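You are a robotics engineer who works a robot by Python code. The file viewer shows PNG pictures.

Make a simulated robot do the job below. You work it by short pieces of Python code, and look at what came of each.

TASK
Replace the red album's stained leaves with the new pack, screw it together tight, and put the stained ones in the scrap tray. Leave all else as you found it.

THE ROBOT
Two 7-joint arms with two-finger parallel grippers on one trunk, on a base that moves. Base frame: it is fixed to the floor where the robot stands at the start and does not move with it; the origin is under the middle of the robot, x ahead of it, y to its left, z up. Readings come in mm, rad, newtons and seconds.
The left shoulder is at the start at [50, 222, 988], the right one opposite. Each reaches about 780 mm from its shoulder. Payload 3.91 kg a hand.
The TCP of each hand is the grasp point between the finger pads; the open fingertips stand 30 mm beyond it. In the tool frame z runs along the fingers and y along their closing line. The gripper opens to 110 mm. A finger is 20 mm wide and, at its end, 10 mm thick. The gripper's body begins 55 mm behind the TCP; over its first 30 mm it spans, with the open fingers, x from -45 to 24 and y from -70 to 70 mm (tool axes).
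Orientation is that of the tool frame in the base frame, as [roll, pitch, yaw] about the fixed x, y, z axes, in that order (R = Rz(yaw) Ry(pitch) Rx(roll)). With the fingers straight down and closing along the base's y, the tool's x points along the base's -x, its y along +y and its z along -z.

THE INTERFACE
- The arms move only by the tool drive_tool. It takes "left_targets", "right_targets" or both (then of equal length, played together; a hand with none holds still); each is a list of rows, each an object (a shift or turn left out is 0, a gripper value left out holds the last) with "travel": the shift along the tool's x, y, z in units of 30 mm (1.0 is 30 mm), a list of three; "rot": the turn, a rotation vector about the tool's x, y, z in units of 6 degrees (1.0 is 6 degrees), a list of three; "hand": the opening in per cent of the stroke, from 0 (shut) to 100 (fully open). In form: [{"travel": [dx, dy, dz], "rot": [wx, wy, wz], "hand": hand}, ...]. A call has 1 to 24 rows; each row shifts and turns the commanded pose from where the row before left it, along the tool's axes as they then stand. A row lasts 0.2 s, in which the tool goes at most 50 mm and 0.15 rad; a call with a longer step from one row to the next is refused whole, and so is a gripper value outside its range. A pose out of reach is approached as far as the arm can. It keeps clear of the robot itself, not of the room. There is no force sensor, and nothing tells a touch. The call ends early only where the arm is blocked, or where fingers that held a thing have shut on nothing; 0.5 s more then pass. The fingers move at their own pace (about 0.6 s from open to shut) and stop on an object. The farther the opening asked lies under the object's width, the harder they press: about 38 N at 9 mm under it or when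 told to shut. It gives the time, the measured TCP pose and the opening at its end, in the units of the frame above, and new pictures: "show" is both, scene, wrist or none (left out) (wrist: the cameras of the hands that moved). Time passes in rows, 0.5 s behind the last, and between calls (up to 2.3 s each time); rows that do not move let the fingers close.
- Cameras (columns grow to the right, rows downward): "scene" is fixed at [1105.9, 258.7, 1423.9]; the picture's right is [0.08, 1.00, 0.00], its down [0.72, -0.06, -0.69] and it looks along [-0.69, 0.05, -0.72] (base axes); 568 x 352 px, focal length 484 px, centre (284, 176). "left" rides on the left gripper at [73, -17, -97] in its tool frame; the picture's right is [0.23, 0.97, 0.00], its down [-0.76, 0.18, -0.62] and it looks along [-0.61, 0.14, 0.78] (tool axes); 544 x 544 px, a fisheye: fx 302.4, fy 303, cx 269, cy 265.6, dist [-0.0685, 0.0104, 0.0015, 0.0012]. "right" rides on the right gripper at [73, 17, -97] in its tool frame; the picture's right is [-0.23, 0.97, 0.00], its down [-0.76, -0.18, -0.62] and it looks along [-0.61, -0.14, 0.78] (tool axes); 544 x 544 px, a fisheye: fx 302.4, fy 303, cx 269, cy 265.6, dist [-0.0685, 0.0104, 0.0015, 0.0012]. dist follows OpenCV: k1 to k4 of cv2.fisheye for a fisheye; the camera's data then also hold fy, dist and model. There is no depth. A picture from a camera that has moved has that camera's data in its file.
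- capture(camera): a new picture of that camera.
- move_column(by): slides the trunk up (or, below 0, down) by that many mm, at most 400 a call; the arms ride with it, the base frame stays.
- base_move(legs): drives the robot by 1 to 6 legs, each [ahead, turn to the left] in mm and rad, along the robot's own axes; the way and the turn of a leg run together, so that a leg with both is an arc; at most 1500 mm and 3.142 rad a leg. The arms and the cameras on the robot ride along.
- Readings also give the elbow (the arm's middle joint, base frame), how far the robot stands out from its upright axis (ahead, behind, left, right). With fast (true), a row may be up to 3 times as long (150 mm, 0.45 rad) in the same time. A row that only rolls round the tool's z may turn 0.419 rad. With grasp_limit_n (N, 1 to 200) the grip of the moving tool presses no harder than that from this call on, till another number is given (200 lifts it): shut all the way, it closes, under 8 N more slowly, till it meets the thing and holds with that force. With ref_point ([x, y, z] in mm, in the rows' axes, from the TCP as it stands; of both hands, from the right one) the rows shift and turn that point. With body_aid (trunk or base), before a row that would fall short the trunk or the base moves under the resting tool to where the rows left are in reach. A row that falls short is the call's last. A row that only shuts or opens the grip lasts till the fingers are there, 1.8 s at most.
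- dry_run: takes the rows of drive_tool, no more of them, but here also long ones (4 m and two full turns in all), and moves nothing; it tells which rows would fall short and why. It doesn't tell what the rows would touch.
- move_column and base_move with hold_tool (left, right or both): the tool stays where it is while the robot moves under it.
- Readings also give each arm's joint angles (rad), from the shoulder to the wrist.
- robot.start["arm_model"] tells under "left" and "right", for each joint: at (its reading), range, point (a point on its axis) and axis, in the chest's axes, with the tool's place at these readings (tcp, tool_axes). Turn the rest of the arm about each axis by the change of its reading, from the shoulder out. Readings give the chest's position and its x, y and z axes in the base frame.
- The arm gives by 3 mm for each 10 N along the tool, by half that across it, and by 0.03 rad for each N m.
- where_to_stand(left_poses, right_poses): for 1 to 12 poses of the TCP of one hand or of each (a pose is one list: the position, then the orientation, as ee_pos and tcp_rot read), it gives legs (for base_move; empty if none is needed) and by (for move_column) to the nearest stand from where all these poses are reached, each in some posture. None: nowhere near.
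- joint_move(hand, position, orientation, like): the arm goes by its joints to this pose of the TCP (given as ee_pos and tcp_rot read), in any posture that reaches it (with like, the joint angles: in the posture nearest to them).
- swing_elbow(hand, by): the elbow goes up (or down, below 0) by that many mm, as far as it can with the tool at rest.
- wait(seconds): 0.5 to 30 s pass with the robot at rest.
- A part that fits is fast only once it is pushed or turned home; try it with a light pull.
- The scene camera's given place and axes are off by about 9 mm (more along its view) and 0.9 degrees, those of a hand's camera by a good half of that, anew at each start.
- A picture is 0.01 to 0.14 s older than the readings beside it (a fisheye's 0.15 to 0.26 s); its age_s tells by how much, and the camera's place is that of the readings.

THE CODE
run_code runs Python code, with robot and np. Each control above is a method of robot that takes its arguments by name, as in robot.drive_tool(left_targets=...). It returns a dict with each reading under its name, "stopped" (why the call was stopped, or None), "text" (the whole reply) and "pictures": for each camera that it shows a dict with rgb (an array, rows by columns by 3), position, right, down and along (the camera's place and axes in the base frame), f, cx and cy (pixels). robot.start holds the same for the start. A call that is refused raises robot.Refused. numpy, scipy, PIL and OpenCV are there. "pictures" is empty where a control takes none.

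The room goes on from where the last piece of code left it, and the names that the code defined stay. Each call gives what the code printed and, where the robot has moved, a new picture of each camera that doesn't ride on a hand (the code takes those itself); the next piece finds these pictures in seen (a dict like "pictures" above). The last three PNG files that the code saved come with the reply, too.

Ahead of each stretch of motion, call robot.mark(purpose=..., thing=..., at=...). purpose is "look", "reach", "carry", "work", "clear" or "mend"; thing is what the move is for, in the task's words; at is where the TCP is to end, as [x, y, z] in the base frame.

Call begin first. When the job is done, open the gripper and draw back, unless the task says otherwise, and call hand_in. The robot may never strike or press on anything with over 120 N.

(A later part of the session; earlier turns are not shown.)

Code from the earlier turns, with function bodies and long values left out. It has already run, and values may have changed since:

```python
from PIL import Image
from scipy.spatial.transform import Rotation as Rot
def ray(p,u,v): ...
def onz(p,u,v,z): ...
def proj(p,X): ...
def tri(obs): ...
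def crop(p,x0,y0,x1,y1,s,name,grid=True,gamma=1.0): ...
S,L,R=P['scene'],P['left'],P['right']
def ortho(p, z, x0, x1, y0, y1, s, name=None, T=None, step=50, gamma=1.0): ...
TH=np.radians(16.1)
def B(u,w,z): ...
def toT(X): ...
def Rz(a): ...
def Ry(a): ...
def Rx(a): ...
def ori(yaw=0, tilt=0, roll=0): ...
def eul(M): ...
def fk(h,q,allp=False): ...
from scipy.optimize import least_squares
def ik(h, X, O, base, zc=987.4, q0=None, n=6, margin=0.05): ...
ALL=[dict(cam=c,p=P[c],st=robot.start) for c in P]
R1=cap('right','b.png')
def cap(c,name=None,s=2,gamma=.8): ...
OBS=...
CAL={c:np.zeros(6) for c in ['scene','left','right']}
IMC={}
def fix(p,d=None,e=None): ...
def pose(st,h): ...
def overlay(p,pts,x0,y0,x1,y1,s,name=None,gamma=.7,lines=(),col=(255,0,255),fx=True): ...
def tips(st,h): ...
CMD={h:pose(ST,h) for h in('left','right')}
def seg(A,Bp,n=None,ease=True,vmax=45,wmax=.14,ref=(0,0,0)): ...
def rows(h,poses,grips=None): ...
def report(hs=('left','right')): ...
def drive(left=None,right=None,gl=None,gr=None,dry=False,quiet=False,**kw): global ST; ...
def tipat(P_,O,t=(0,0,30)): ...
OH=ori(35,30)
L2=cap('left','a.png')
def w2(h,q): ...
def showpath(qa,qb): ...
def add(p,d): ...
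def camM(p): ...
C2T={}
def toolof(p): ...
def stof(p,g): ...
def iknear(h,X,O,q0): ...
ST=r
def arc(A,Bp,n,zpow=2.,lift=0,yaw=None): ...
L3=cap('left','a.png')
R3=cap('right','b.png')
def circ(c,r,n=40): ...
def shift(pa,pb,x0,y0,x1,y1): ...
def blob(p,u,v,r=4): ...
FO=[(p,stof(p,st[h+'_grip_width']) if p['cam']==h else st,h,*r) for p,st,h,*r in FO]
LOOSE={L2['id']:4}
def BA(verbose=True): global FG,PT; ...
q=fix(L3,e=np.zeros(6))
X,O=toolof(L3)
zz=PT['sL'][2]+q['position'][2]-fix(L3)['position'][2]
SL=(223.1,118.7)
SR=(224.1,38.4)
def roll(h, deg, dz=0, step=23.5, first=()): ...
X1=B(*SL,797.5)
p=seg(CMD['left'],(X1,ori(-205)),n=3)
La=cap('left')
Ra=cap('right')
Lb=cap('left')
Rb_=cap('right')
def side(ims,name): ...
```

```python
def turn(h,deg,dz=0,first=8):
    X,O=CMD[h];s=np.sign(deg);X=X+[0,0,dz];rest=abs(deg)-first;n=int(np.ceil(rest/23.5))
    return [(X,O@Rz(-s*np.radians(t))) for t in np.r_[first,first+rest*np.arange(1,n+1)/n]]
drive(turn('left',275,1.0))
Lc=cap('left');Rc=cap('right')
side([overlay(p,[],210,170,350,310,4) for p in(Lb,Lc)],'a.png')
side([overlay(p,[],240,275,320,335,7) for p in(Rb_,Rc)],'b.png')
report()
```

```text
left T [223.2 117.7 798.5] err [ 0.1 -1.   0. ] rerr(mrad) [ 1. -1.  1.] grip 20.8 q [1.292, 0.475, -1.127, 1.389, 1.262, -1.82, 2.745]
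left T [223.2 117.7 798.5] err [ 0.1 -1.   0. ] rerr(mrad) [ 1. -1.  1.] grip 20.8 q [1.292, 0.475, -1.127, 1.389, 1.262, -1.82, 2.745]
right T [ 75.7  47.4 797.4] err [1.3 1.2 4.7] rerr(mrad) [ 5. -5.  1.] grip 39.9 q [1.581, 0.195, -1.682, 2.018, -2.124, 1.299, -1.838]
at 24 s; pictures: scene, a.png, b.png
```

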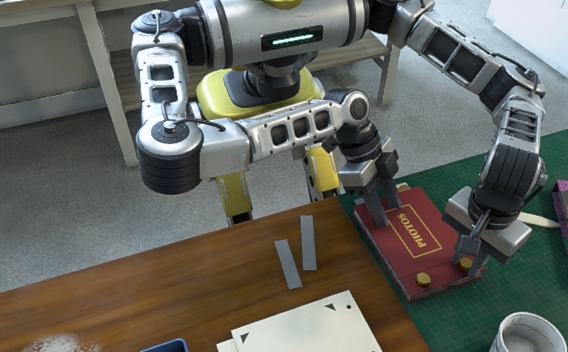

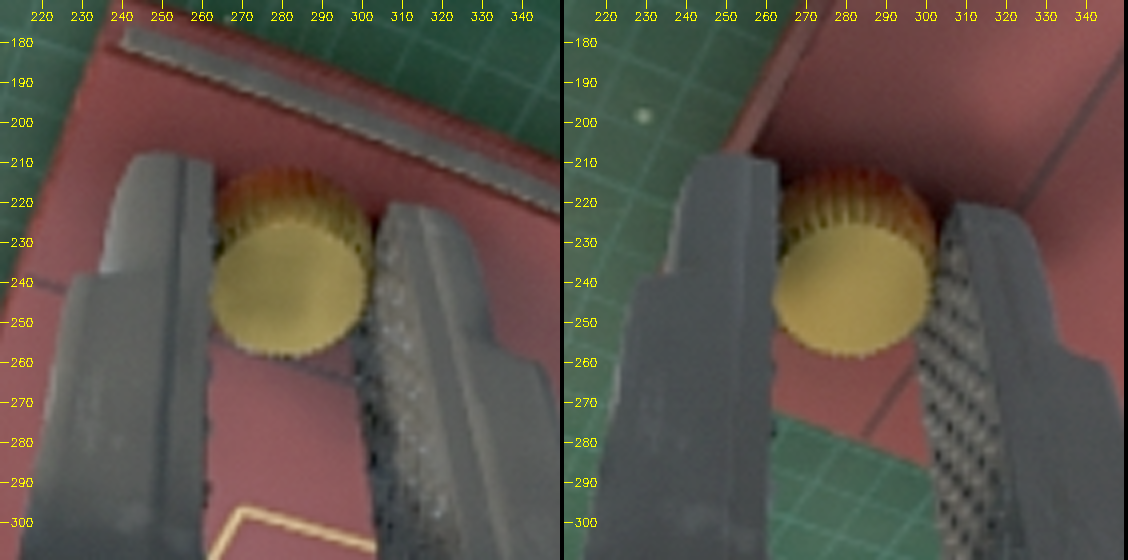

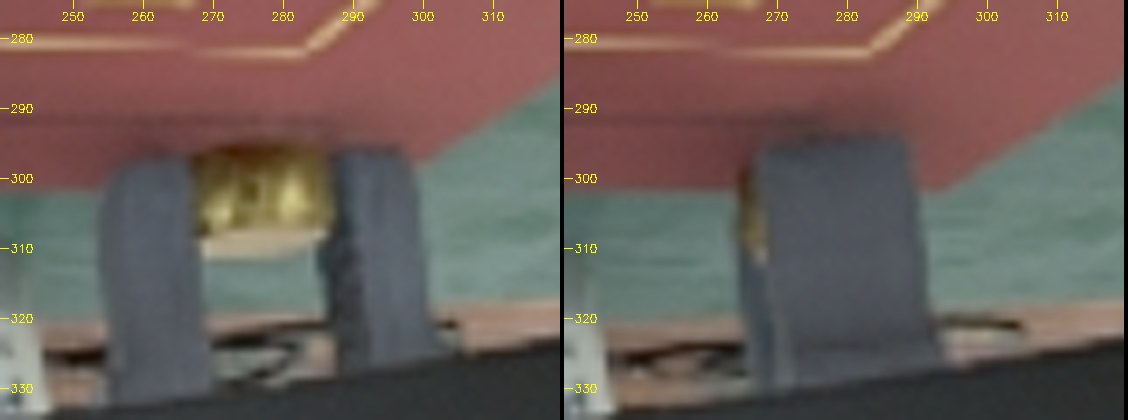

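```python
def stroke(h,deg,zgrip,dz,op=30,pic=True):
    X,O=CMD[h];p0=[(X,O)]
    back=turn(h,-deg,zgrip-X[2])
    drive(**{h:p0+back+[back[-1]],'g'+h[0]:[op]*(1+len(back))+[op]},quiet=True)
    pa=(cap('left'),cap('right'))
    p=turn(h,deg,dz)
    drive(**{h:[CMD[h]]+p,'g'+h[0]:0})
    return pa
Ld,Rd_=stroke('left',315,798.0,2.5)
Le=cap('left');Re=cap('right')
side([overlay(p,[],210,170,350,310,4) for p in(Ld,Le)],'a.png')
side([overlay(p,[],250,275,310,335,6) for p in(R3,Rd_,Re)],'b.png')
```

```text
left T [222.5 119.5 799.5] err [-0.6  0.8 -1. ] rerr(mrad) [-3. -0.  1.] grip 20.7 q [1.304, 0.482, -1.15, 1.391, 1.278, -1.808, 2.751]
at 32 s; pictures: scene, a.png, b.png
```

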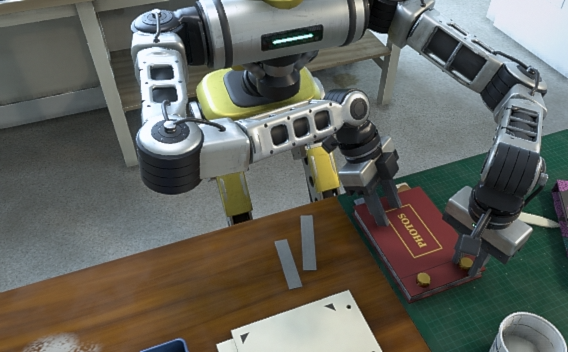

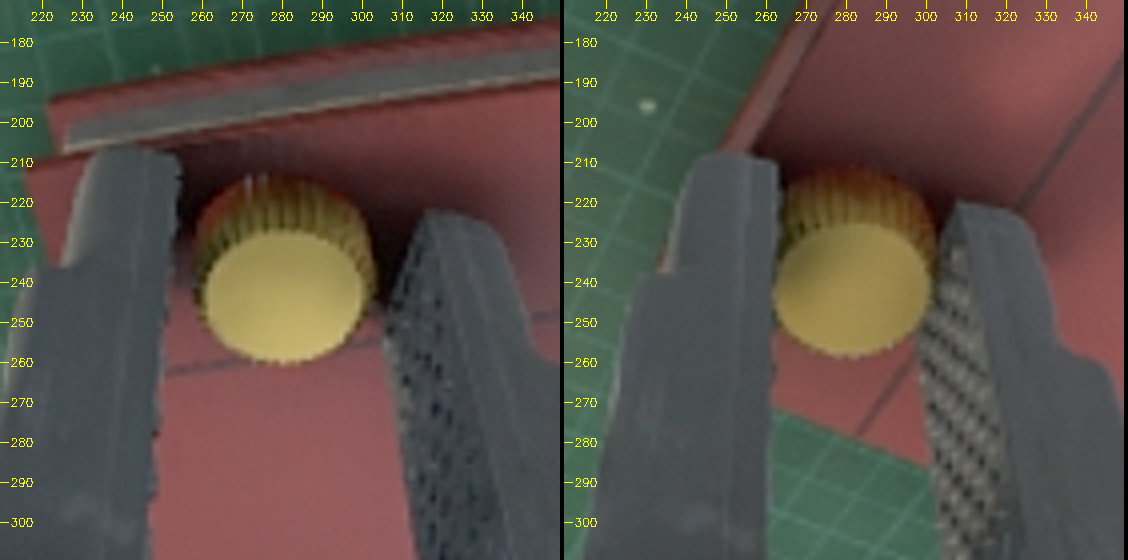

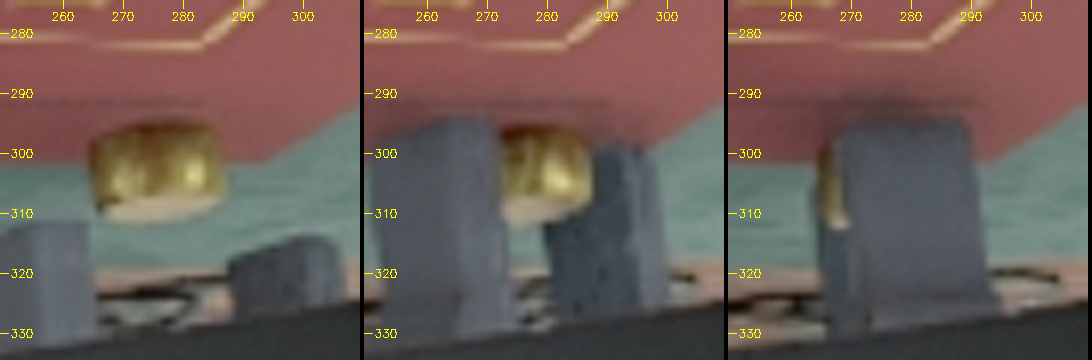

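```python
Ld,Rd_=stroke('left',315,798.5,3.0)
Lf=cap('left');Rf=cap('right')
side([overlay(p,[],210,170,350,310,4) for p in(Ld,Lf)],'a.png')
side([overlay(p,[],250,275,310,335,6) for p in(R3,Rd_,Rf)],'b.png')
print([blob(p,u,v) for p,u,v in((Lc,229.5,198.5),(Le,230.5,196))])
```

```text
left T [223.2 119.6 798.5] err [ 0.1  0.9 -3. ] rerr(mrad) [ 5. -1. -0.] grip 20.6 q [1.314, 0.48, -1.164, 1.386, 1.286, -1.803, 2.752]
[(np.float64(229.44058500914076), np.float64(198.56398537477148)), (np.float64(230.41626794258374), np.float64(196.10047846889952))]
at 40 s; pictures: scene, a.png, b.png
```

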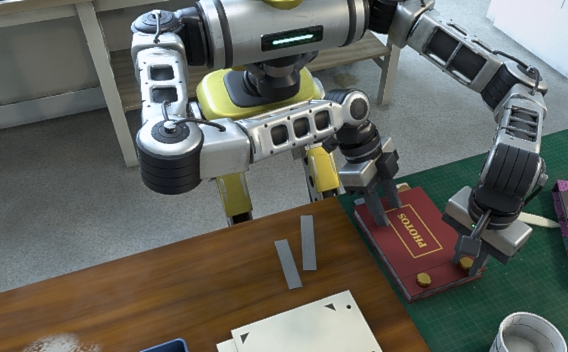

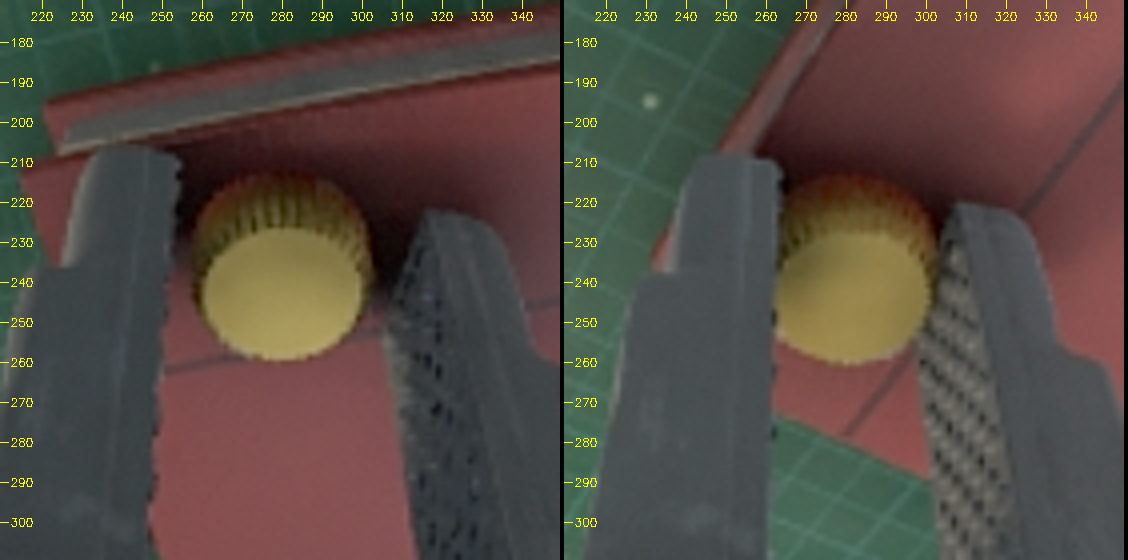

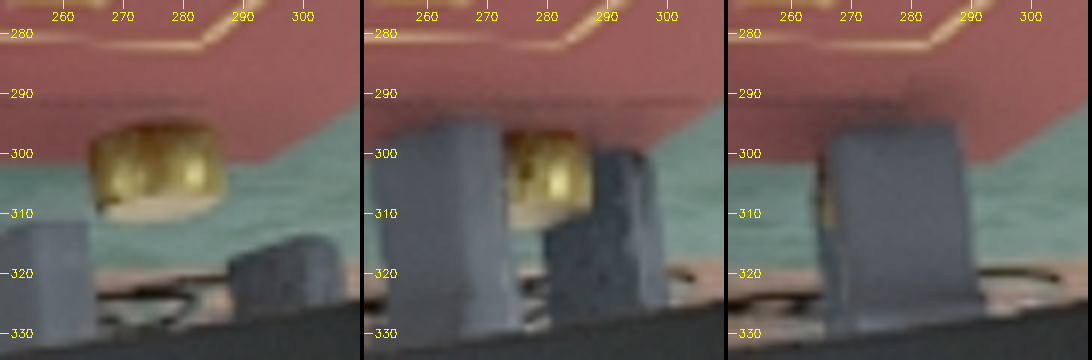

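```python
Ld,Rd_=stroke('left',315,799.0,3.0)
Lg=cap('left');Rg=cap('right')
side([overlay(p,[],210,170,350,310,4) for p in(Ld,Lg)],'a.png')
side([overlay(p,[],255,280,300,325,6) for p in(R3,Rd_,Rc,Rf,Rg)],'b.png')
```

```text
left T [223.1 119.1 799.6] err [-0.   0.4 -2.4] rerr(mrad) [ 2. -1.  1.] grip 20.3 q [1.314, 0.482, -1.161, 1.388, 1.286, -1.806, 2.752]
at 48 s; pictures: scene, a.png, b.png
```

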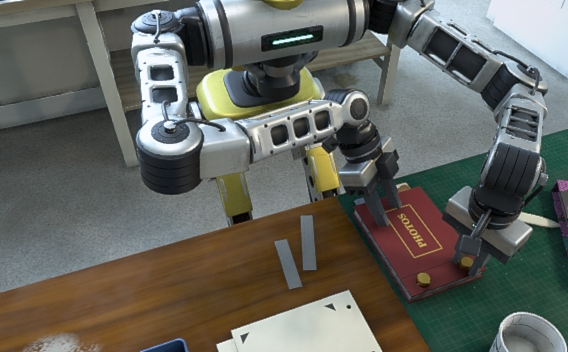

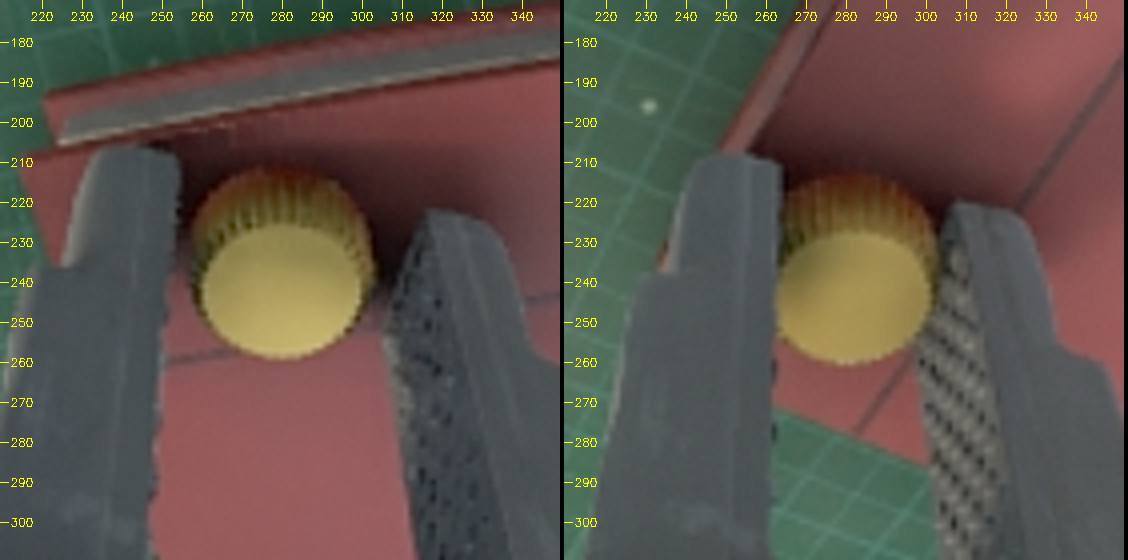

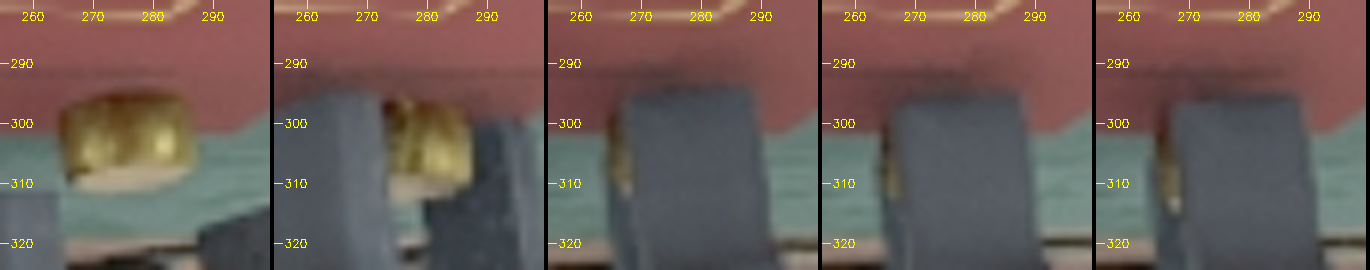

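```python
Ld,Rd_=stroke('left',315,799.7,3.0)
Lh=cap('left');Rh=cap('right')
side([overlay(p,[],210,170,350,310,4) for p in(Ld,Lh)],'a.png')
side([overlay(p,[],255,280,300,325,6) for p in(R3,Rd_,Rc,Rg,Rh)],'b.png')
```

```text
left T [223.1 118.7 803.3] err [-0.  -0.   0.6] rerr(mrad) [-2.  2.  1.] grip 20.9 q [1.325, 0.483, -1.168, 1.388, 1.299, -1.805, 2.754]
at 56 s; pictures: scene, a.png, b.png
```

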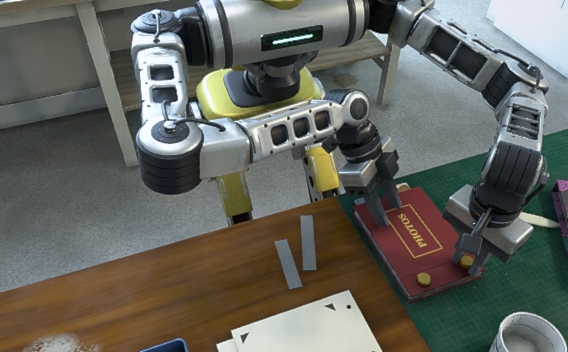

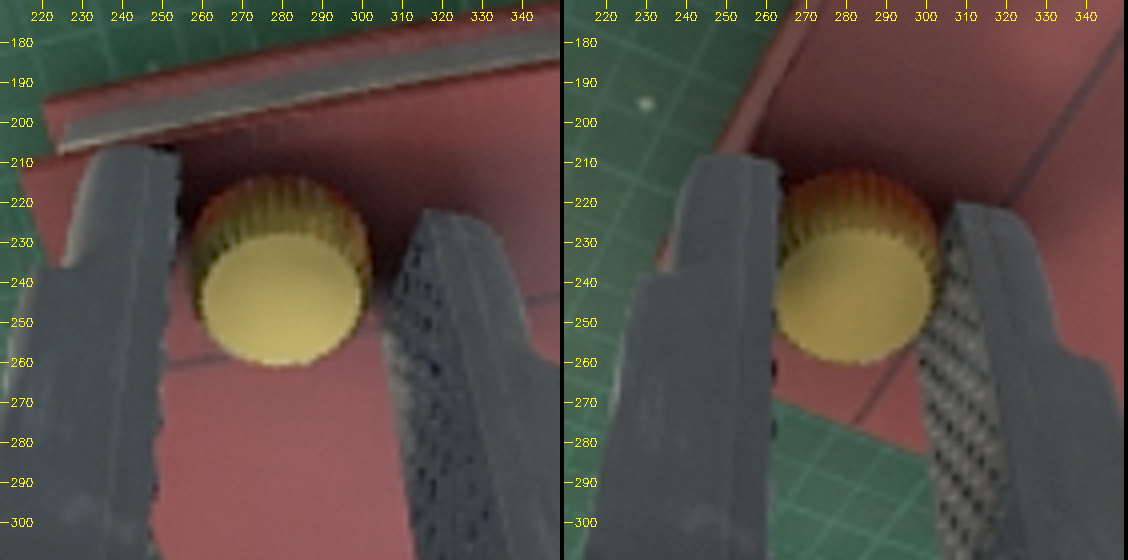

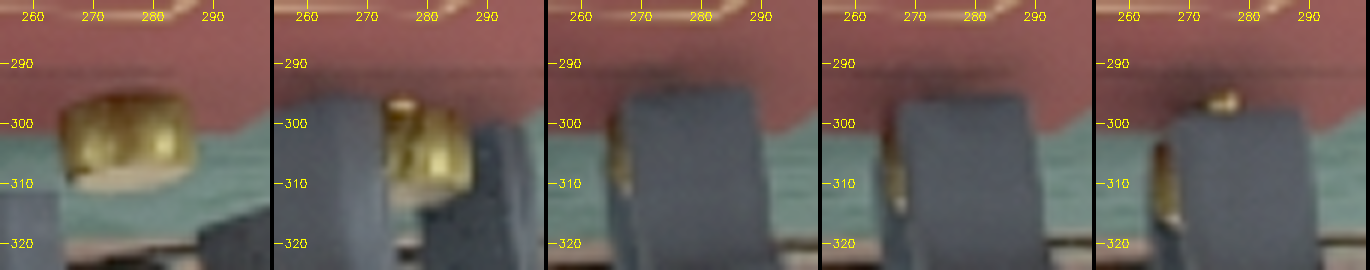

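```python
robot.mark(purpose='carry',thing="red album's left screw",at=list(B(*SL,825)))
p=seg(CMD['left'],(B(*SL,815),CMD['left'][1]),n=3)
drive(p)
if abs(pose(ST,'left')[0][2]-815)<1.8:
    X,O=CMD['left']
    drive([(B(*SL,825),O@Rz(np.radians(7)))]+[(B(*SL,825),O@Rz(np.radians(t))) for t in (28,50,72,88)])
Li=cap('left');Ri=cap('right');Si=cap('scene')
overlay(Li,[],180,120,400,310,5,'a.png')
side([overlay(Ri,[],240,275,320,345,8),overlay(Si,[],430,220,500,290,8)],'b.png')
```

```text
left T [224.  119.1 814.3] err [ 0.9  0.4 -0.7] rerr(mrad) [-0.  1. -1.] grip 20.9 q [1.354, 0.485, -1.178, 1.384, 1.323, -1.815, 2.754]
left T [222.9 119.5 825.6] err [-0.2  0.8  0.6] rerr(mrad) [-2. -2.  3.] grip 20.9 q [1.415, 0.497, -1.237, 1.386, 1.384, -1.794, 1.236]
at 58 s; pictures: scene, a.png, b.png
```

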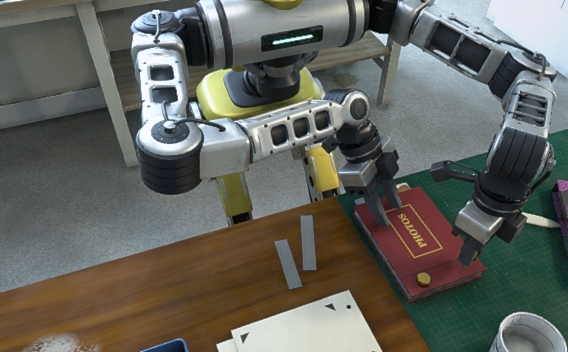

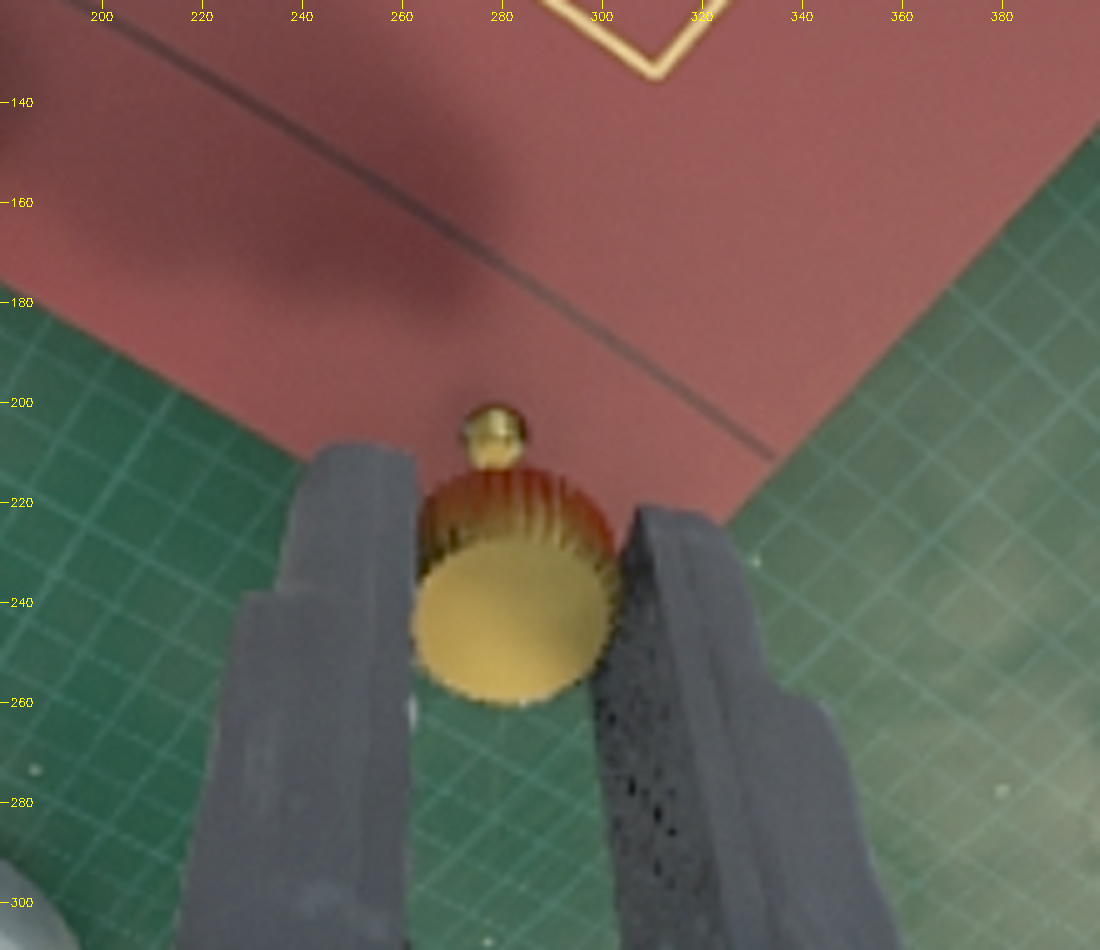

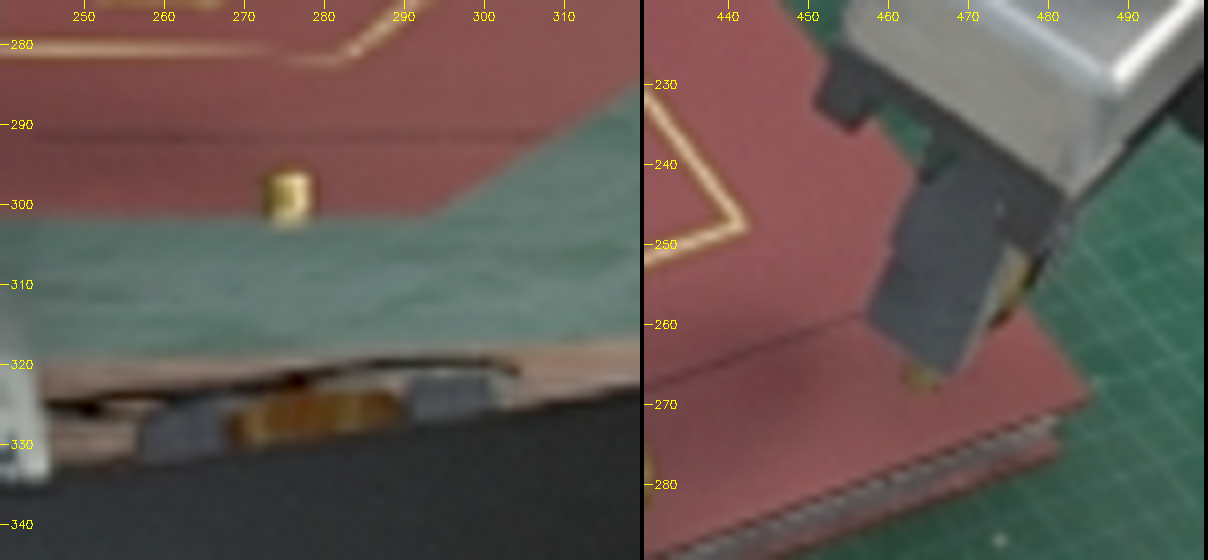

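```python
N1=(215,200);N2=(268,192)
def yawpath(h,X1,dyaw,n,zpow=1.,lift=0,zf=None):
    X0,O0=CMD[h];w=np.ones(n);w[0]=w[-1]=.5;ss=np.cumsum(w)/w.sum();out=[]
    for s in ss:
        e=s*s*(3-2*s);X=X0+(X1-X0)*e;X[2]=X0[2]+(X1[2]-X0[2])*s**zpow+lift*np.sin(np.pi*s)**.6 if s<1-1e-9 else X1[2]
        out.append((X,Rz(np.radians(dyaw*s))@O0))
    return out
def yawof(h): 
    O=Rz(-TH)@CMD[h][1];return np.degrees(np.arctan2(-O[0,1],O[1,1]))
print(yawof('left'))
robot.mark(purpose='carry',thing="red album's left screw",at=list(B(*N1,773)))
p=yawpath('left',B(*N1,790),-40,6,zpow=3)
p+=seg(p[-1],(B(*N1,772.8),p[-1][1]),n=3)
drive(p)
robot.mark(purpose='clear',thing="red album's left screw",at=list(B(*N1,800)))
drive([CMD['left']]+seg(CMD['left'],(B(*N1,800),CMD['left'][1]),n=2),gl=36,quiet=True)
Lj=cap('left','a.png')
robot.mark(purpose='reach',thing="red album's right screw",at=list(B(*SR,812)))
p=yawpath('left',B(*SR,812),-210-yawof('left'),24,lift=22)
drive(p)
Lk=cap('left');X,O=toolof(Lk)
overlay(Lk,[X+O@[0,0,X[2]-775.5]],100,130,380,330,4,'c.png',lines=[circ(PT['sR'],9.7)])
```

```text
21.99999999999998
left T [214.  199.7 773.2] err [-1.  -0.3  0.4] rerr(mrad) [0. 2. 3.] grip 20.9 q [1.326, 0.717, -1.286, 1.461, 1.379, -1.672, 0.403]
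left T [224.   38.5 812.4] err [-0.1  0.1  0.4] rerr(mrad) [-0. -2. -5.] grip 35.6 q [1.487, 0.3, -1.393, 1.264, 1.447, -1.691, -2.714]
at 67 s; pictures: scene, a.png, c.png
```

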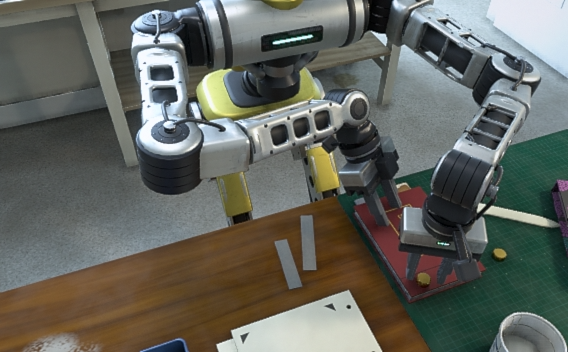

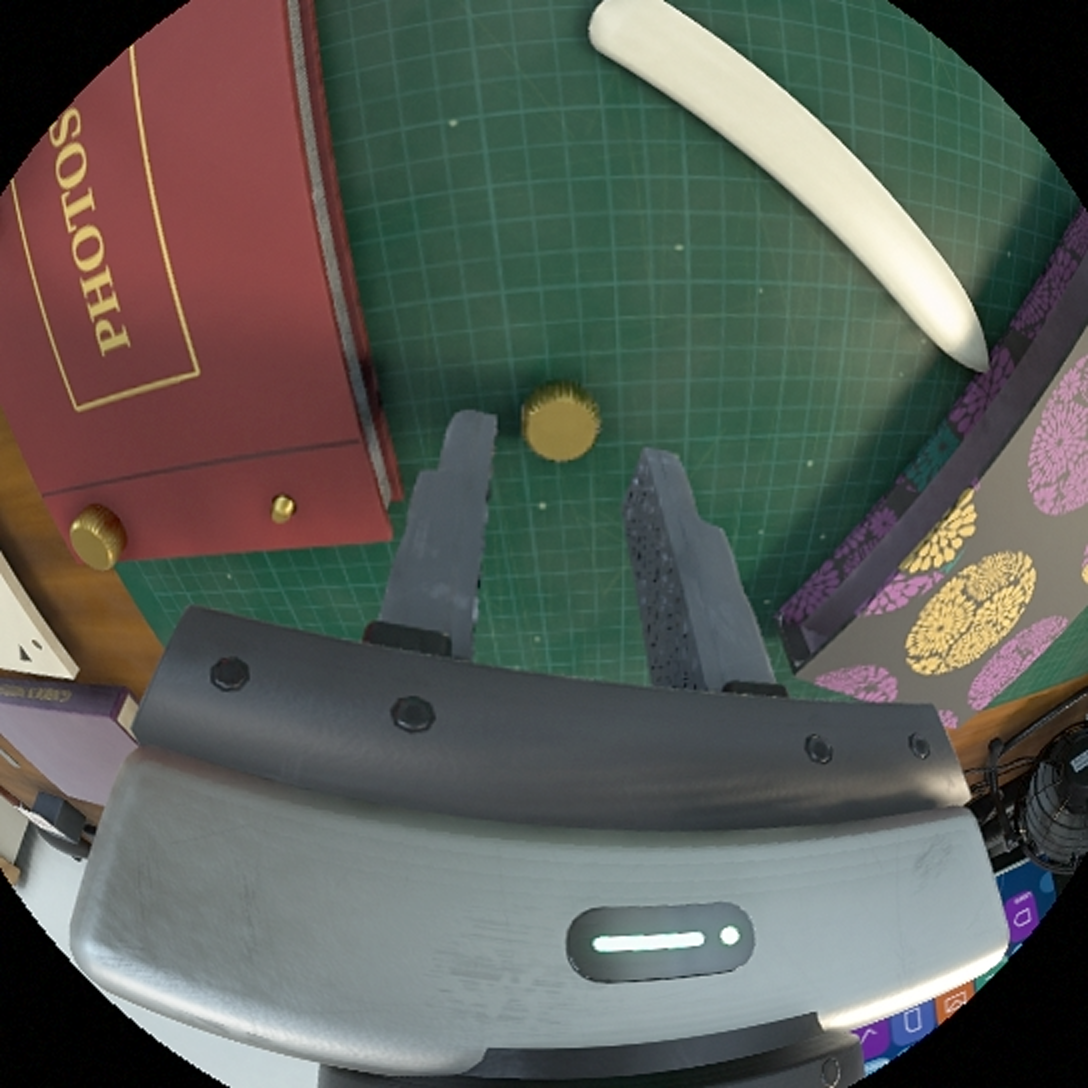

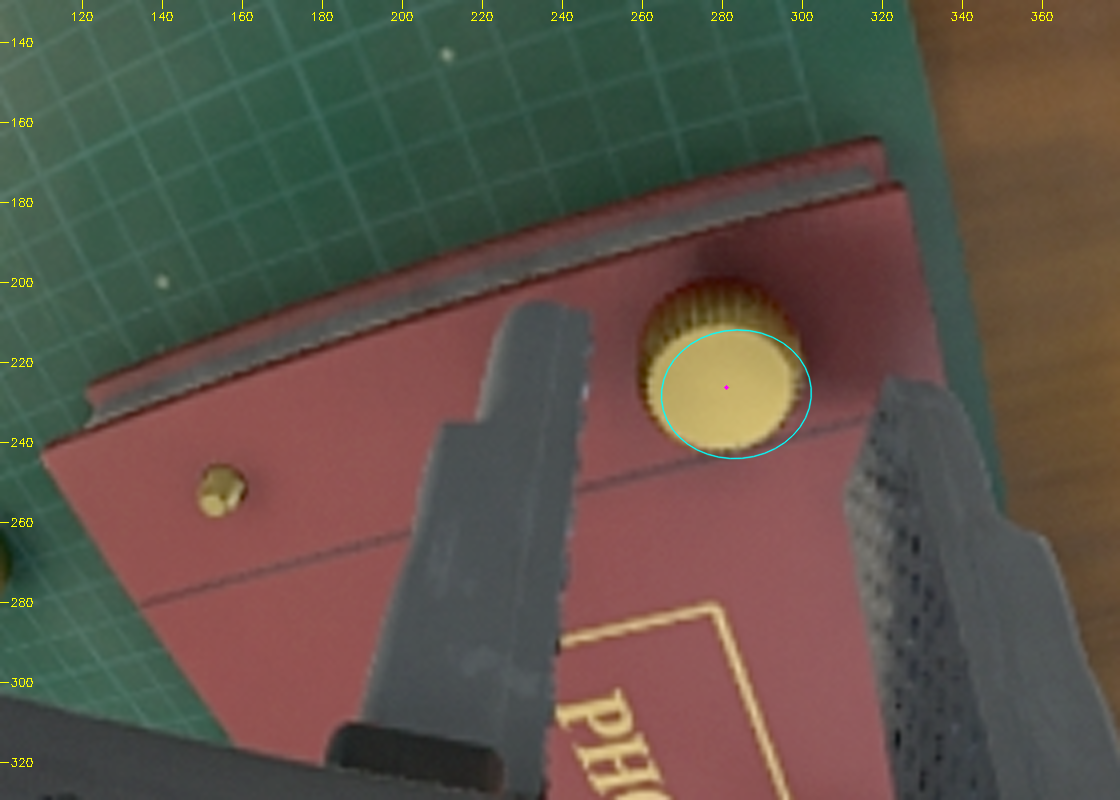

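```python
rad=np.linalg.norm(onz(fix(Si),431,168,925)[:2]-B(*SL,0)[:2]);print('camera radius',rad)
assert rad<112
X1=B(*SR,797.5)
robot.mark(purpose='reach',thing="red album's right screw",at=list(X1))
p=seg(CMD['left'],(X1,ori(-212)),n=3)
drive(p+[p[-1],p[-1]],gl=[32,28,28,28,0])
robot.mark(purpose='work',thing="red album's right screw",at=list(X1))
X,O=CMD['left']
ang=np.r_[4,10,18,30,np.linspace(48,318,13)]
drive([(X+[0,0,.7],O@Rz(-np.radians(t))) for t in ang])
Ll=cap('left');overlay(Ll,[],150,120,400,310,4,'a.png');report(['right'])
```

```text
camera radius 101.07199667404228
left T [223.8  38.3 797.4] err [-0.3 -0.1 -0.1] rerr(mrad) [ 2. -2.  2.] grip 20.5 q [1.473, 0.305, -1.422, 1.271, 1.443, -1.655, -2.742]
left T [224.4  38.5 798.3] err [0.3 0.1 0.1] rerr(mrad) [ 6.  1. -0.] grip 20.5 q [1.285, 0.241, -1.1, 1.262, 1.168, -1.854, 2.754]
right T [ 74.9  47.3 797.3] err [0.4 1.2 4.6] rerr(mrad) [ 5. -9. -2.] grip 39.9 q [1.581, 0.195, -1.684, 2.016, -2.128, 1.297, -1.838]
at 73 s; pictures: scene, a.png
```

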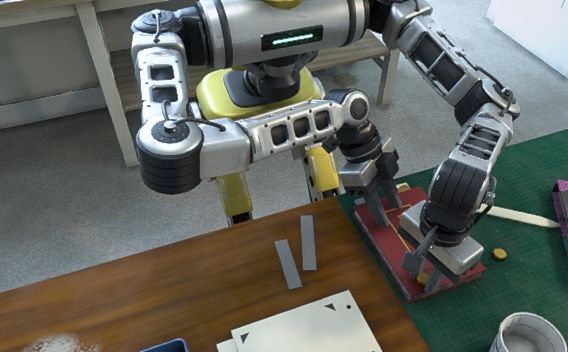

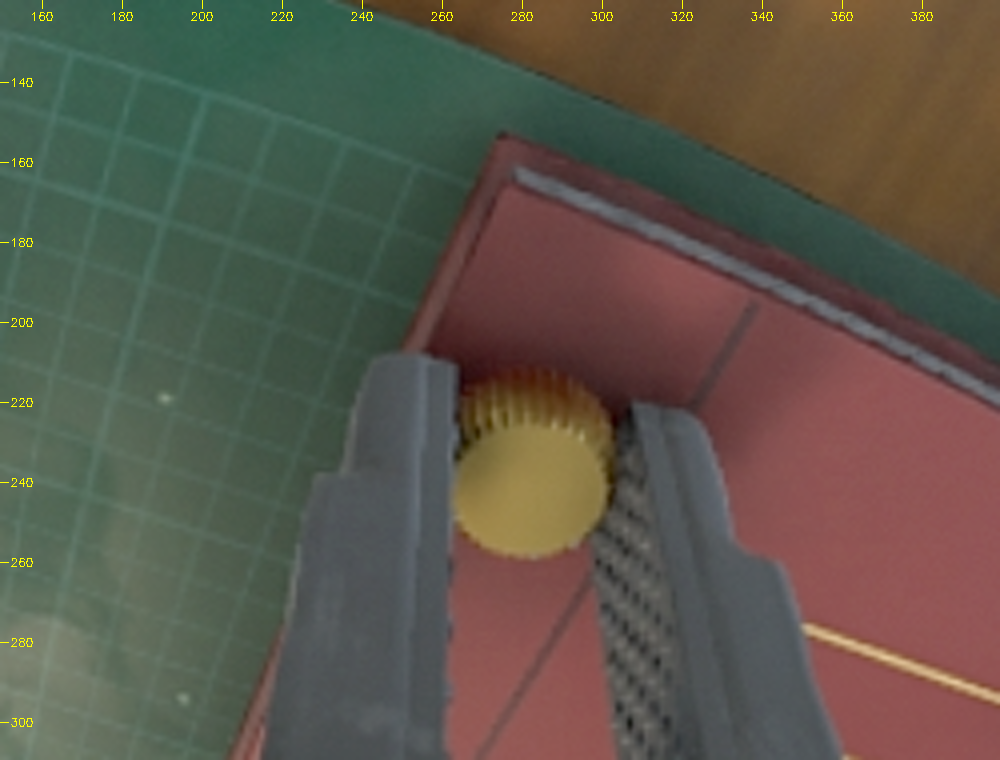

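```python
stroke('left',318,798.2,.8);stroke('left',318,798.8,.8);stroke('left',318,799.3,3.0)
e=pose(ST,'left')[0][2]-CMD['left'][0][2]
if e<-.7: stroke('left',318,799.9,3.0)
Lm=cap('left');overlay(Lm,[],150,120,400,310,4,'a.png')
```

```text
left T [223.3  38.3 799.9] err [-0.8 -0.1  0.9] rerr(mrad) [-0.  1. -0.] grip 20.8 q [1.295, 0.248, -1.115, 1.265, 1.187, -1.841, 2.759]
left T [223.5  37.3 799.5] err [-0.6 -1.1 -0.1] rerr(mrad) [-2. -3. -3.] grip 21.1 q [1.302, 0.255, -1.126, 1.271, 1.199, -1.831, 2.761]
left T [223.2  37.6 800.8] err [-0.9 -0.8 -1.5] rerr(mrad) [-2.  0.  2.] grip 20.7 q [1.306, 0.251, -1.127, 1.264, 1.203, -1.834, 2.759]
left T [223.2  39.4 803.4] err [-0.9  1.   0.5] rerr(mrad) [ 2. -1. -1.] grip 20.6 q [1.326, 0.257, -1.155, 1.264, 1.23, -1.826, 2.77]
at 104 s; pictures: scene, a.png
```

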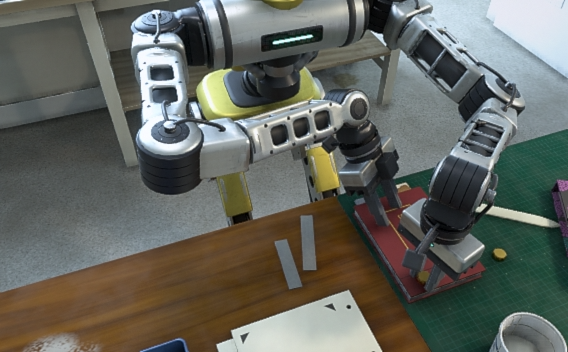

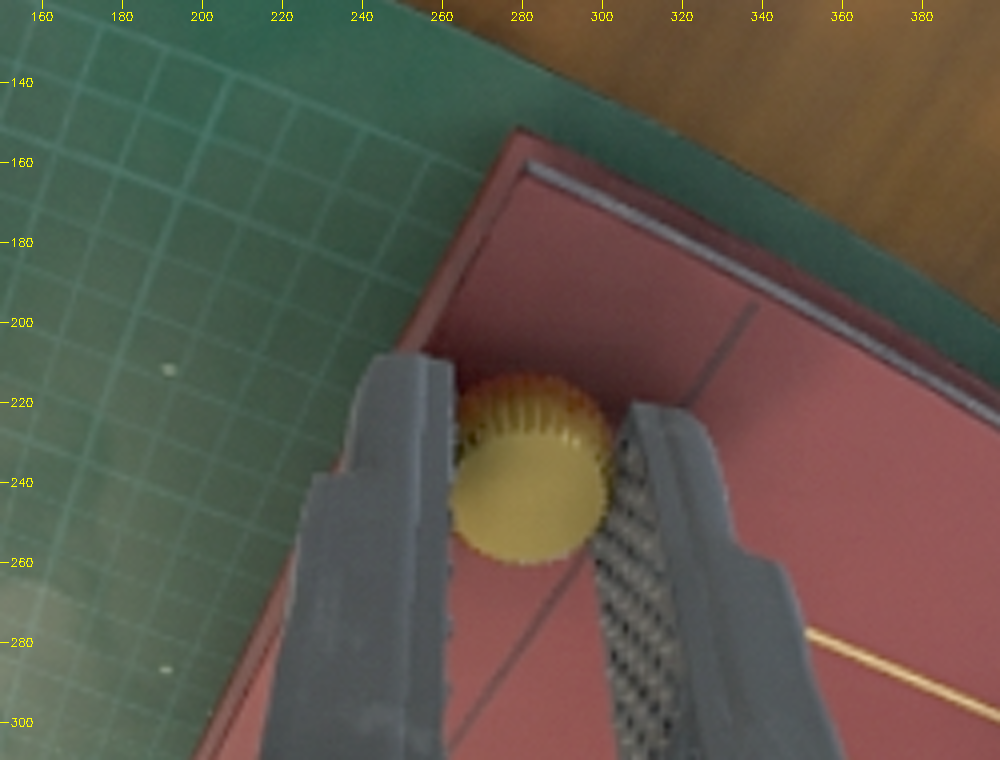

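```python
N2=(272,195)
print('box corner',toT(onz(fix(Lj),391,310,741)))
robot.mark(purpose='carry',thing="red album's right screw",at=list(B(*N2,773)))
drive(seg(CMD['left'],(B(*SR,816),CMD['left'][1]),n=3))
assert abs(pose(ST,'left')[0][2]-816)<2
p=yawpath('left',B(*N2,790),-16,8,zpow=4,lift=10)
p+=seg(p[-1],(B(*N2,772.8),p[-1][1]),n=3)
drive(p)
robot.mark(purpose='clear',thing="red album's right screw",at=list(B(*N2,815)))
drive([CMD['left']]+seg(CMD['left'],(B(*N2,815),CMD['left'][1]),n=2),gl=34,quiet=True)
Ln=cap('left','a.png');Rn=cap('right','b.png')
print('edge',[toT(onz(fix(Rn),u,v,740.5)) for u,v in [(300,17.5),(400,70)]],[toT(onz(fix(R1),u,v,740.5)) for u,v in [(300,29.5),(350,24),(400,23.3)]],toT(onz(fix(S),336.5,195.7,740.5)),toT(onz(fix(L),270,280,740.5)))
OC=ori(0,90,-90)
print(robot.where_to_stand(left_poses=[list(B(-5,76,765))+list(eul(OC)),list(B(36,76,785))+list(eul(OC))])['text'])
for bu in (-300,-350,-400,-450,-500):
    bb=B(bu,-30,0);print(bu,[ (q.round(2),round(e)) for q,e in [ik('left',B(0,76,765),OC,(bb[0],bb[1],TH),q0=ST['left_joint angles'])]])
```

```text
box corner [312.8 286.1 741. ]
left T [222.7  37.6 817.2] err [-1.4 -0.8  1.2] rerr(mrad) [ 2.  4. -3.] grip 20.6 q [1.349, 0.253, -1.141, 1.262, 1.243, -1.852, 2.77]
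left T [271.9 194.7 772.8] err [-0.1 -0.3  0. ] rerr(mrad) [ 0. -3.  4.] grip 20.6 q [1.306, 0.513, -1.15, 1.105, 1.232, -1.714, 2.098]
edge [array([-11.4,  25.1, 740.5]), array([-10.4,  74.6, 740.5])] [array([-15.4,  54.5, 740.5]), array([-16.1, 109.7, 740.5]), array([-16.5, 170.3, 740.5])] [-1.010e+01 -2.000e-01  7.405e+02] [-15.8  77.8 740.5]
legs: [[-75.0, 0.0]]
by: 0.0
-300 [(array([-0.36,  0.52, -0.96,  2.37, -1.49, -1.06,  2.94]), 0)]
-350 [(array([-0.2 ,  0.49, -0.91,  2.31, -1.3 , -1.04,  2.88]), 0)]
-400 [(array([-0.15,  0.37, -0.75,  2.22, -1.17, -0.89,  2.78]), 0)]
-450 [(array([-0.03,  0.31, -0.68,  2.1 , -1.06, -0.82,  2.73]), 0)]
-500 [(array([ 0.09,  0.25, -0.63,  1.95, -0.97, -0.76,  2.7 ]), 0)]
at 109 s; pictures: scene, a.png, b.png
```

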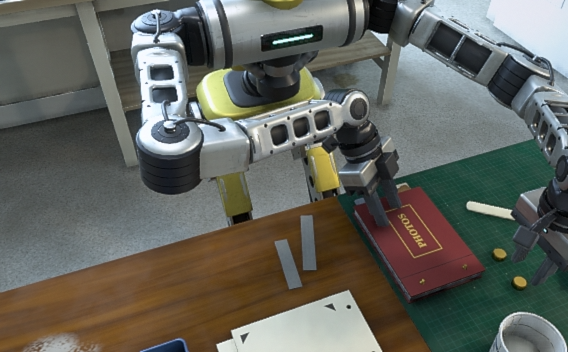

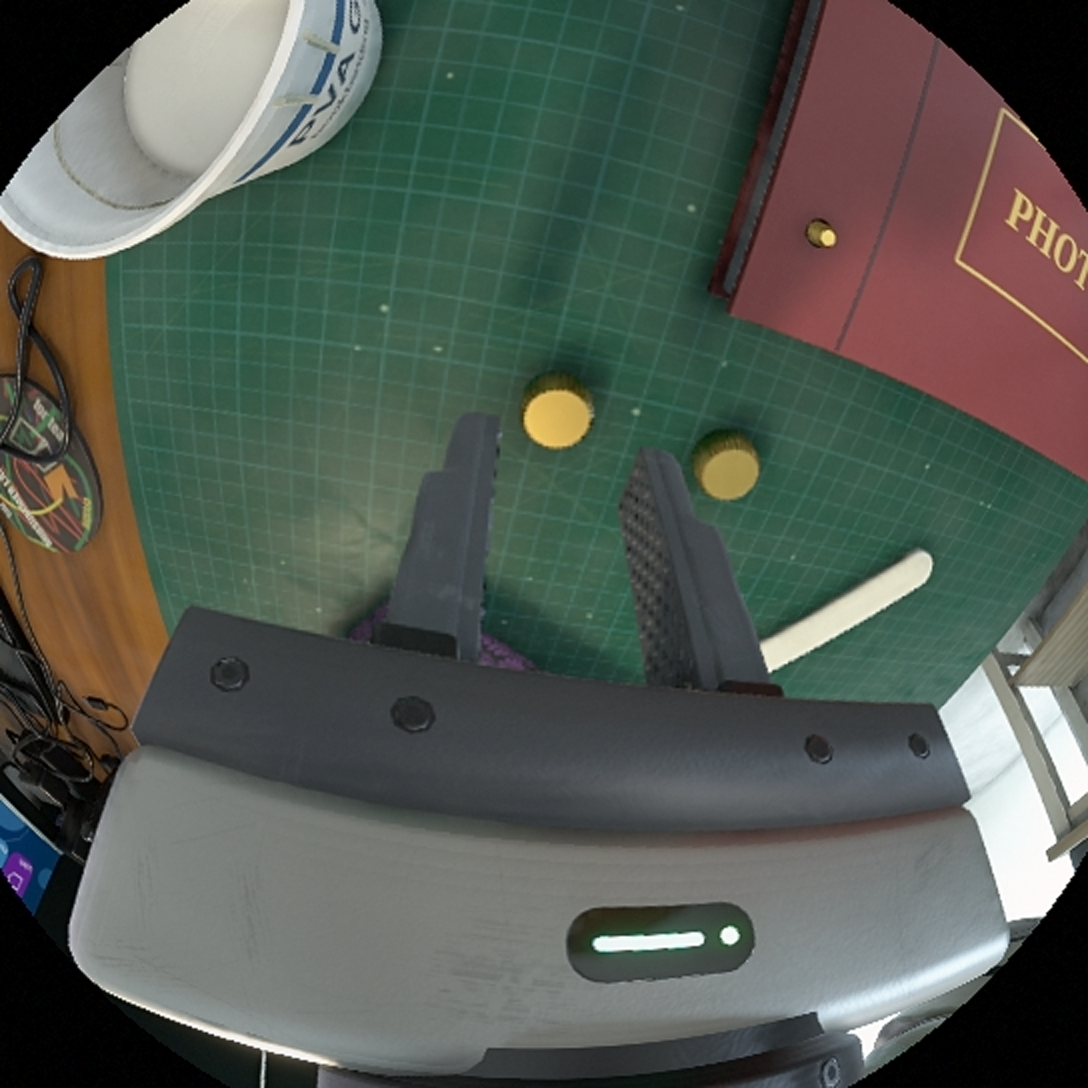

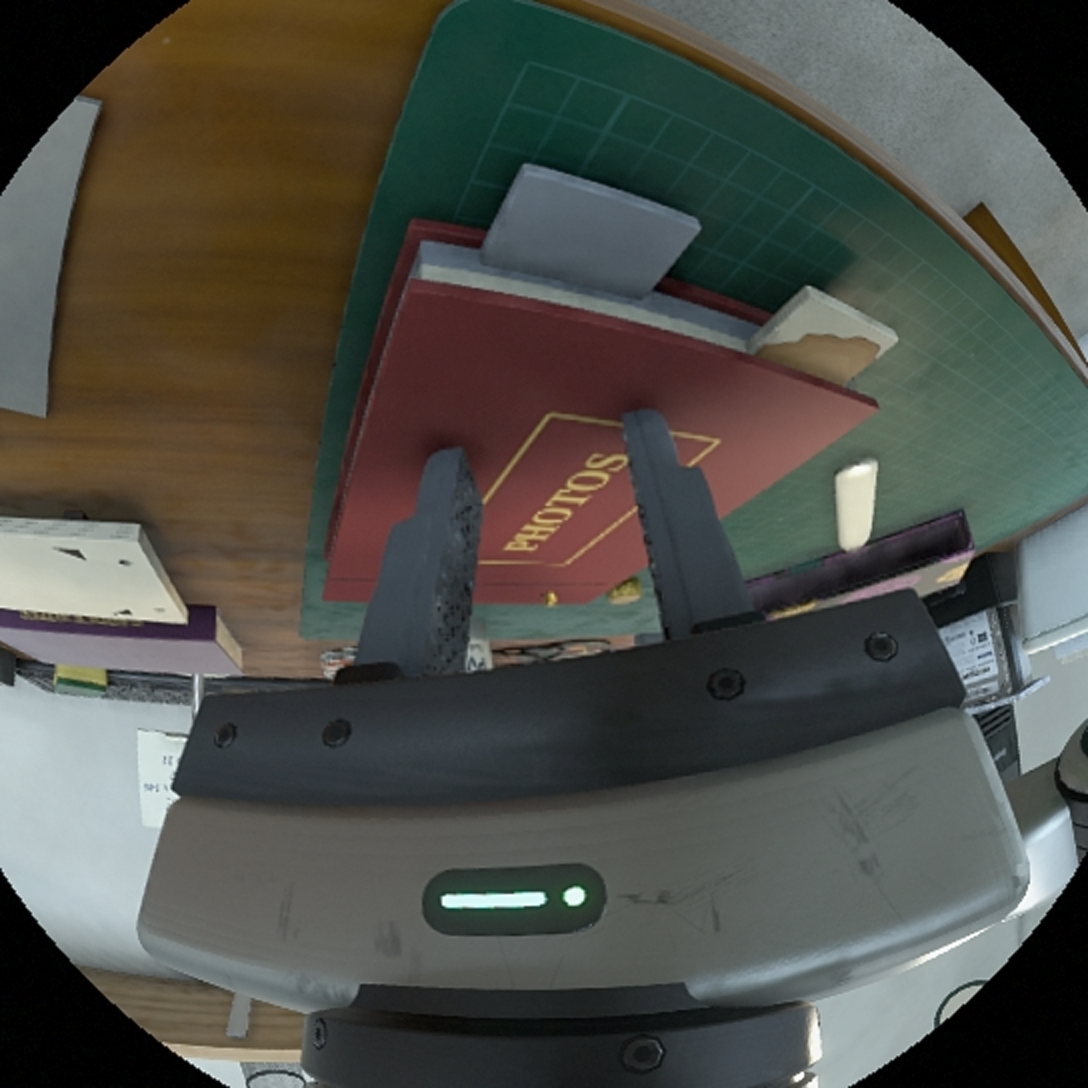

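```python
for n,o in dict(nl=[(R1,74,269.5),(S,182,338.3)],nr=[(R1,5.5,294),(L,1.5,357)],fr=[(R1,55,352),(L,41.5,398)]).items():
    X,e=tri([(fix(p),u,v) for p,u,v in o]);print(n,toT(X),e)
print('floor fr',toT(onz(fix(R1),58,341,743)),'base nl',toT(onz(fix(R1),82,257.5,740.5)))
def simq(h,poses,q=None,show=3):
    q=np.array(ST[h+'_joint angles']) if q is None else q
    for i,(X,O) in enumerate(poses):
        q,e=iknear(h,X,O,q)
        if i%show==0 or i==len(poses)-1 or e>1:
            pts=fk(h,q,True)[2];Rb=np.array(ST['chest axes']).T
            print(i,q.round(2),round(e,1),'elbow',toT(Rb@pts[3]+ST['chest position']).round(),'wrist',toT(Rb@pts[5]+ST['chest position']).round())
    return q
PL=arc(CMD['left'],(B(115,90,870),OC),16,zpow=.5,lift=15)
PR=arc(CMD['right'],(B(175,-125,860),OH),8,zpow=.35)
simq('left',PL);drive(PL,PR,dry=True)
for X,O in PR[:3]:print(toT(X))
```

```text
nl [ 190.1 -339.7  772.7] [0.4, 0.4]
nr [ 196.2 -610.7  771.1] [1.2, 1.2]
fr [ 386.8 -602.1  773.9] [1.6, 1.6]
floor fr [ 382.5 -606.4  743. ] base nl [ 190.6 -341.9  740.5]
0 [ 1.37  0.54 -1.11  1.21  1.24 -1.79  2.15] 0.0 elbow [ 13. 331. 947.] wrist [ 257.  192. 1016.]
3 [ 1.31  0.69 -1.07  1.63  1.14 -1.69  2.38] 0.0 elbow [-12. 368. 938.] wrist [ 181.  174. 1029.]
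6 [ 1.23  0.81 -1.07  2.04  0.86 -1.59  2.63] 0.0 elbow [-37. 395. 926.] wrist [  89.  151. 1015.]
9 [ 1.12  0.84 -1.17  2.35  0.38 -1.58  2.86] 0.0 elbow [-52. 401. 905.] wrist [  6. 126. 971.]
12 [ 0.99  0.79 -1.37  2.47 -0.22 -1.64  2.98] 0.0 elbow [-58. 390. 872.] wrist [-49. 104. 913.]
15 [ 0.84  0.73 -1.45  2.45 -0.65 -1.64  2.98] 0.0 elbow [-71. 377. 836.] wrist [-75.  90. 870.]
every row is in reach
[ 83.3  31.  821.5]
[ 95.5  10.3 831.7]
[109.7 -13.8 839.3]
at 109 s; pictures: scene
```

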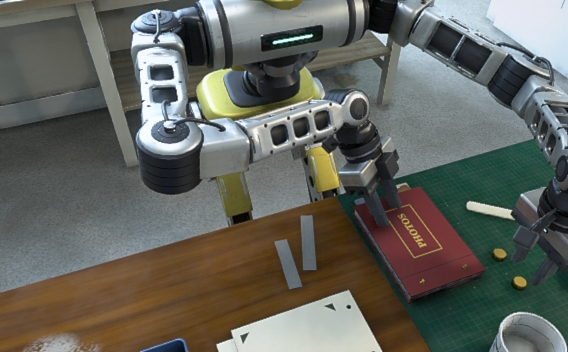

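```python
OC=ori(0,84,90)
n=24;w=np.ones(n);w[0]=w[-1]=.65;ss=np.cumsum(w)/w.sum();X0=CMD['left'][0];X1=B(125,80,865)
PL=[]
for s in ss:
    e=s*s*(3-2*s);X=X0+(X1-X0)*np.array([e,e,s**.5]);X[2]+=15*np.sin(np.pi*s)
    PL.append((X,ori(0,84*s,-90+180*s)))
print(np.abs(ori(0,0,-90)-CMD['left'][1]).max(),max(np.linalg.norm(r['rot'])*np.radians(6) for r in rows('left',PL)))
XR=CMD['right'][0]+[0,0,8]
PR=[(XR,OH)]+arc((XR,OH),(B(175,-115,860),OH),7,zpow=.5)
simq('left',PL);drive(PL,PR,dry=True)
```

```text
6.106226635438361e-16 0.1487712846875138
0 [ 1.38  0.53 -1.12  1.16  1.25 -1.78  2.04] 0.0 elbow [ 16. 327. 949.] wrist [ 264.  195. 1014.]
3 [ 1.37  0.64 -1.13  1.43  1.2  -1.68  1.77] 0.0 elbow [ -2. 357. 949.] wrist [ 219.  188. 1027.]
6 [ 1.36  0.74 -1.16  1.7   1.12 -1.58  1.54] 0.0 elbow [-19. 380. 950.] wrist [ 166.  172. 1027.]
9 [ 1.36  0.81 -1.23  1.96  0.97 -1.51  1.34] 0.0 elbow [-32. 396. 953.] wrist [ 109.  152. 1018.]
12 [ 1.39  0.84 -1.34  2.17  0.76 -1.5   1.15] 0.0 elbow [-36. 401. 958.] wrist [  53.  130. 1000.]
15 [ 1.43  0.82 -1.49  2.34  0.5  -1.56  0.96] 0.0 elbow [-30. 396. 962.] wrist [  4. 109. 974.]
18 [ 1.47  0.74 -1.7   2.43  0.22 -1.67  0.75] 0.0 elbow [-15. 379. 967.] wrist [-35.  92. 942.]
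21 [ 1.54  0.64 -1.94  2.45 -0.05 -1.8   0.51] 0.0 elbow [  3. 355. 976.] wrist [-59.  82. 906.]
23 [ 1.58  0.58 -2.08  2.43 -0.17 -1.87  0.38] 0.0 elbow [ 12. 340. 984.] wrist [-64.  80. 885.]
every row is in reach
at 109 s; pictures: scene
```

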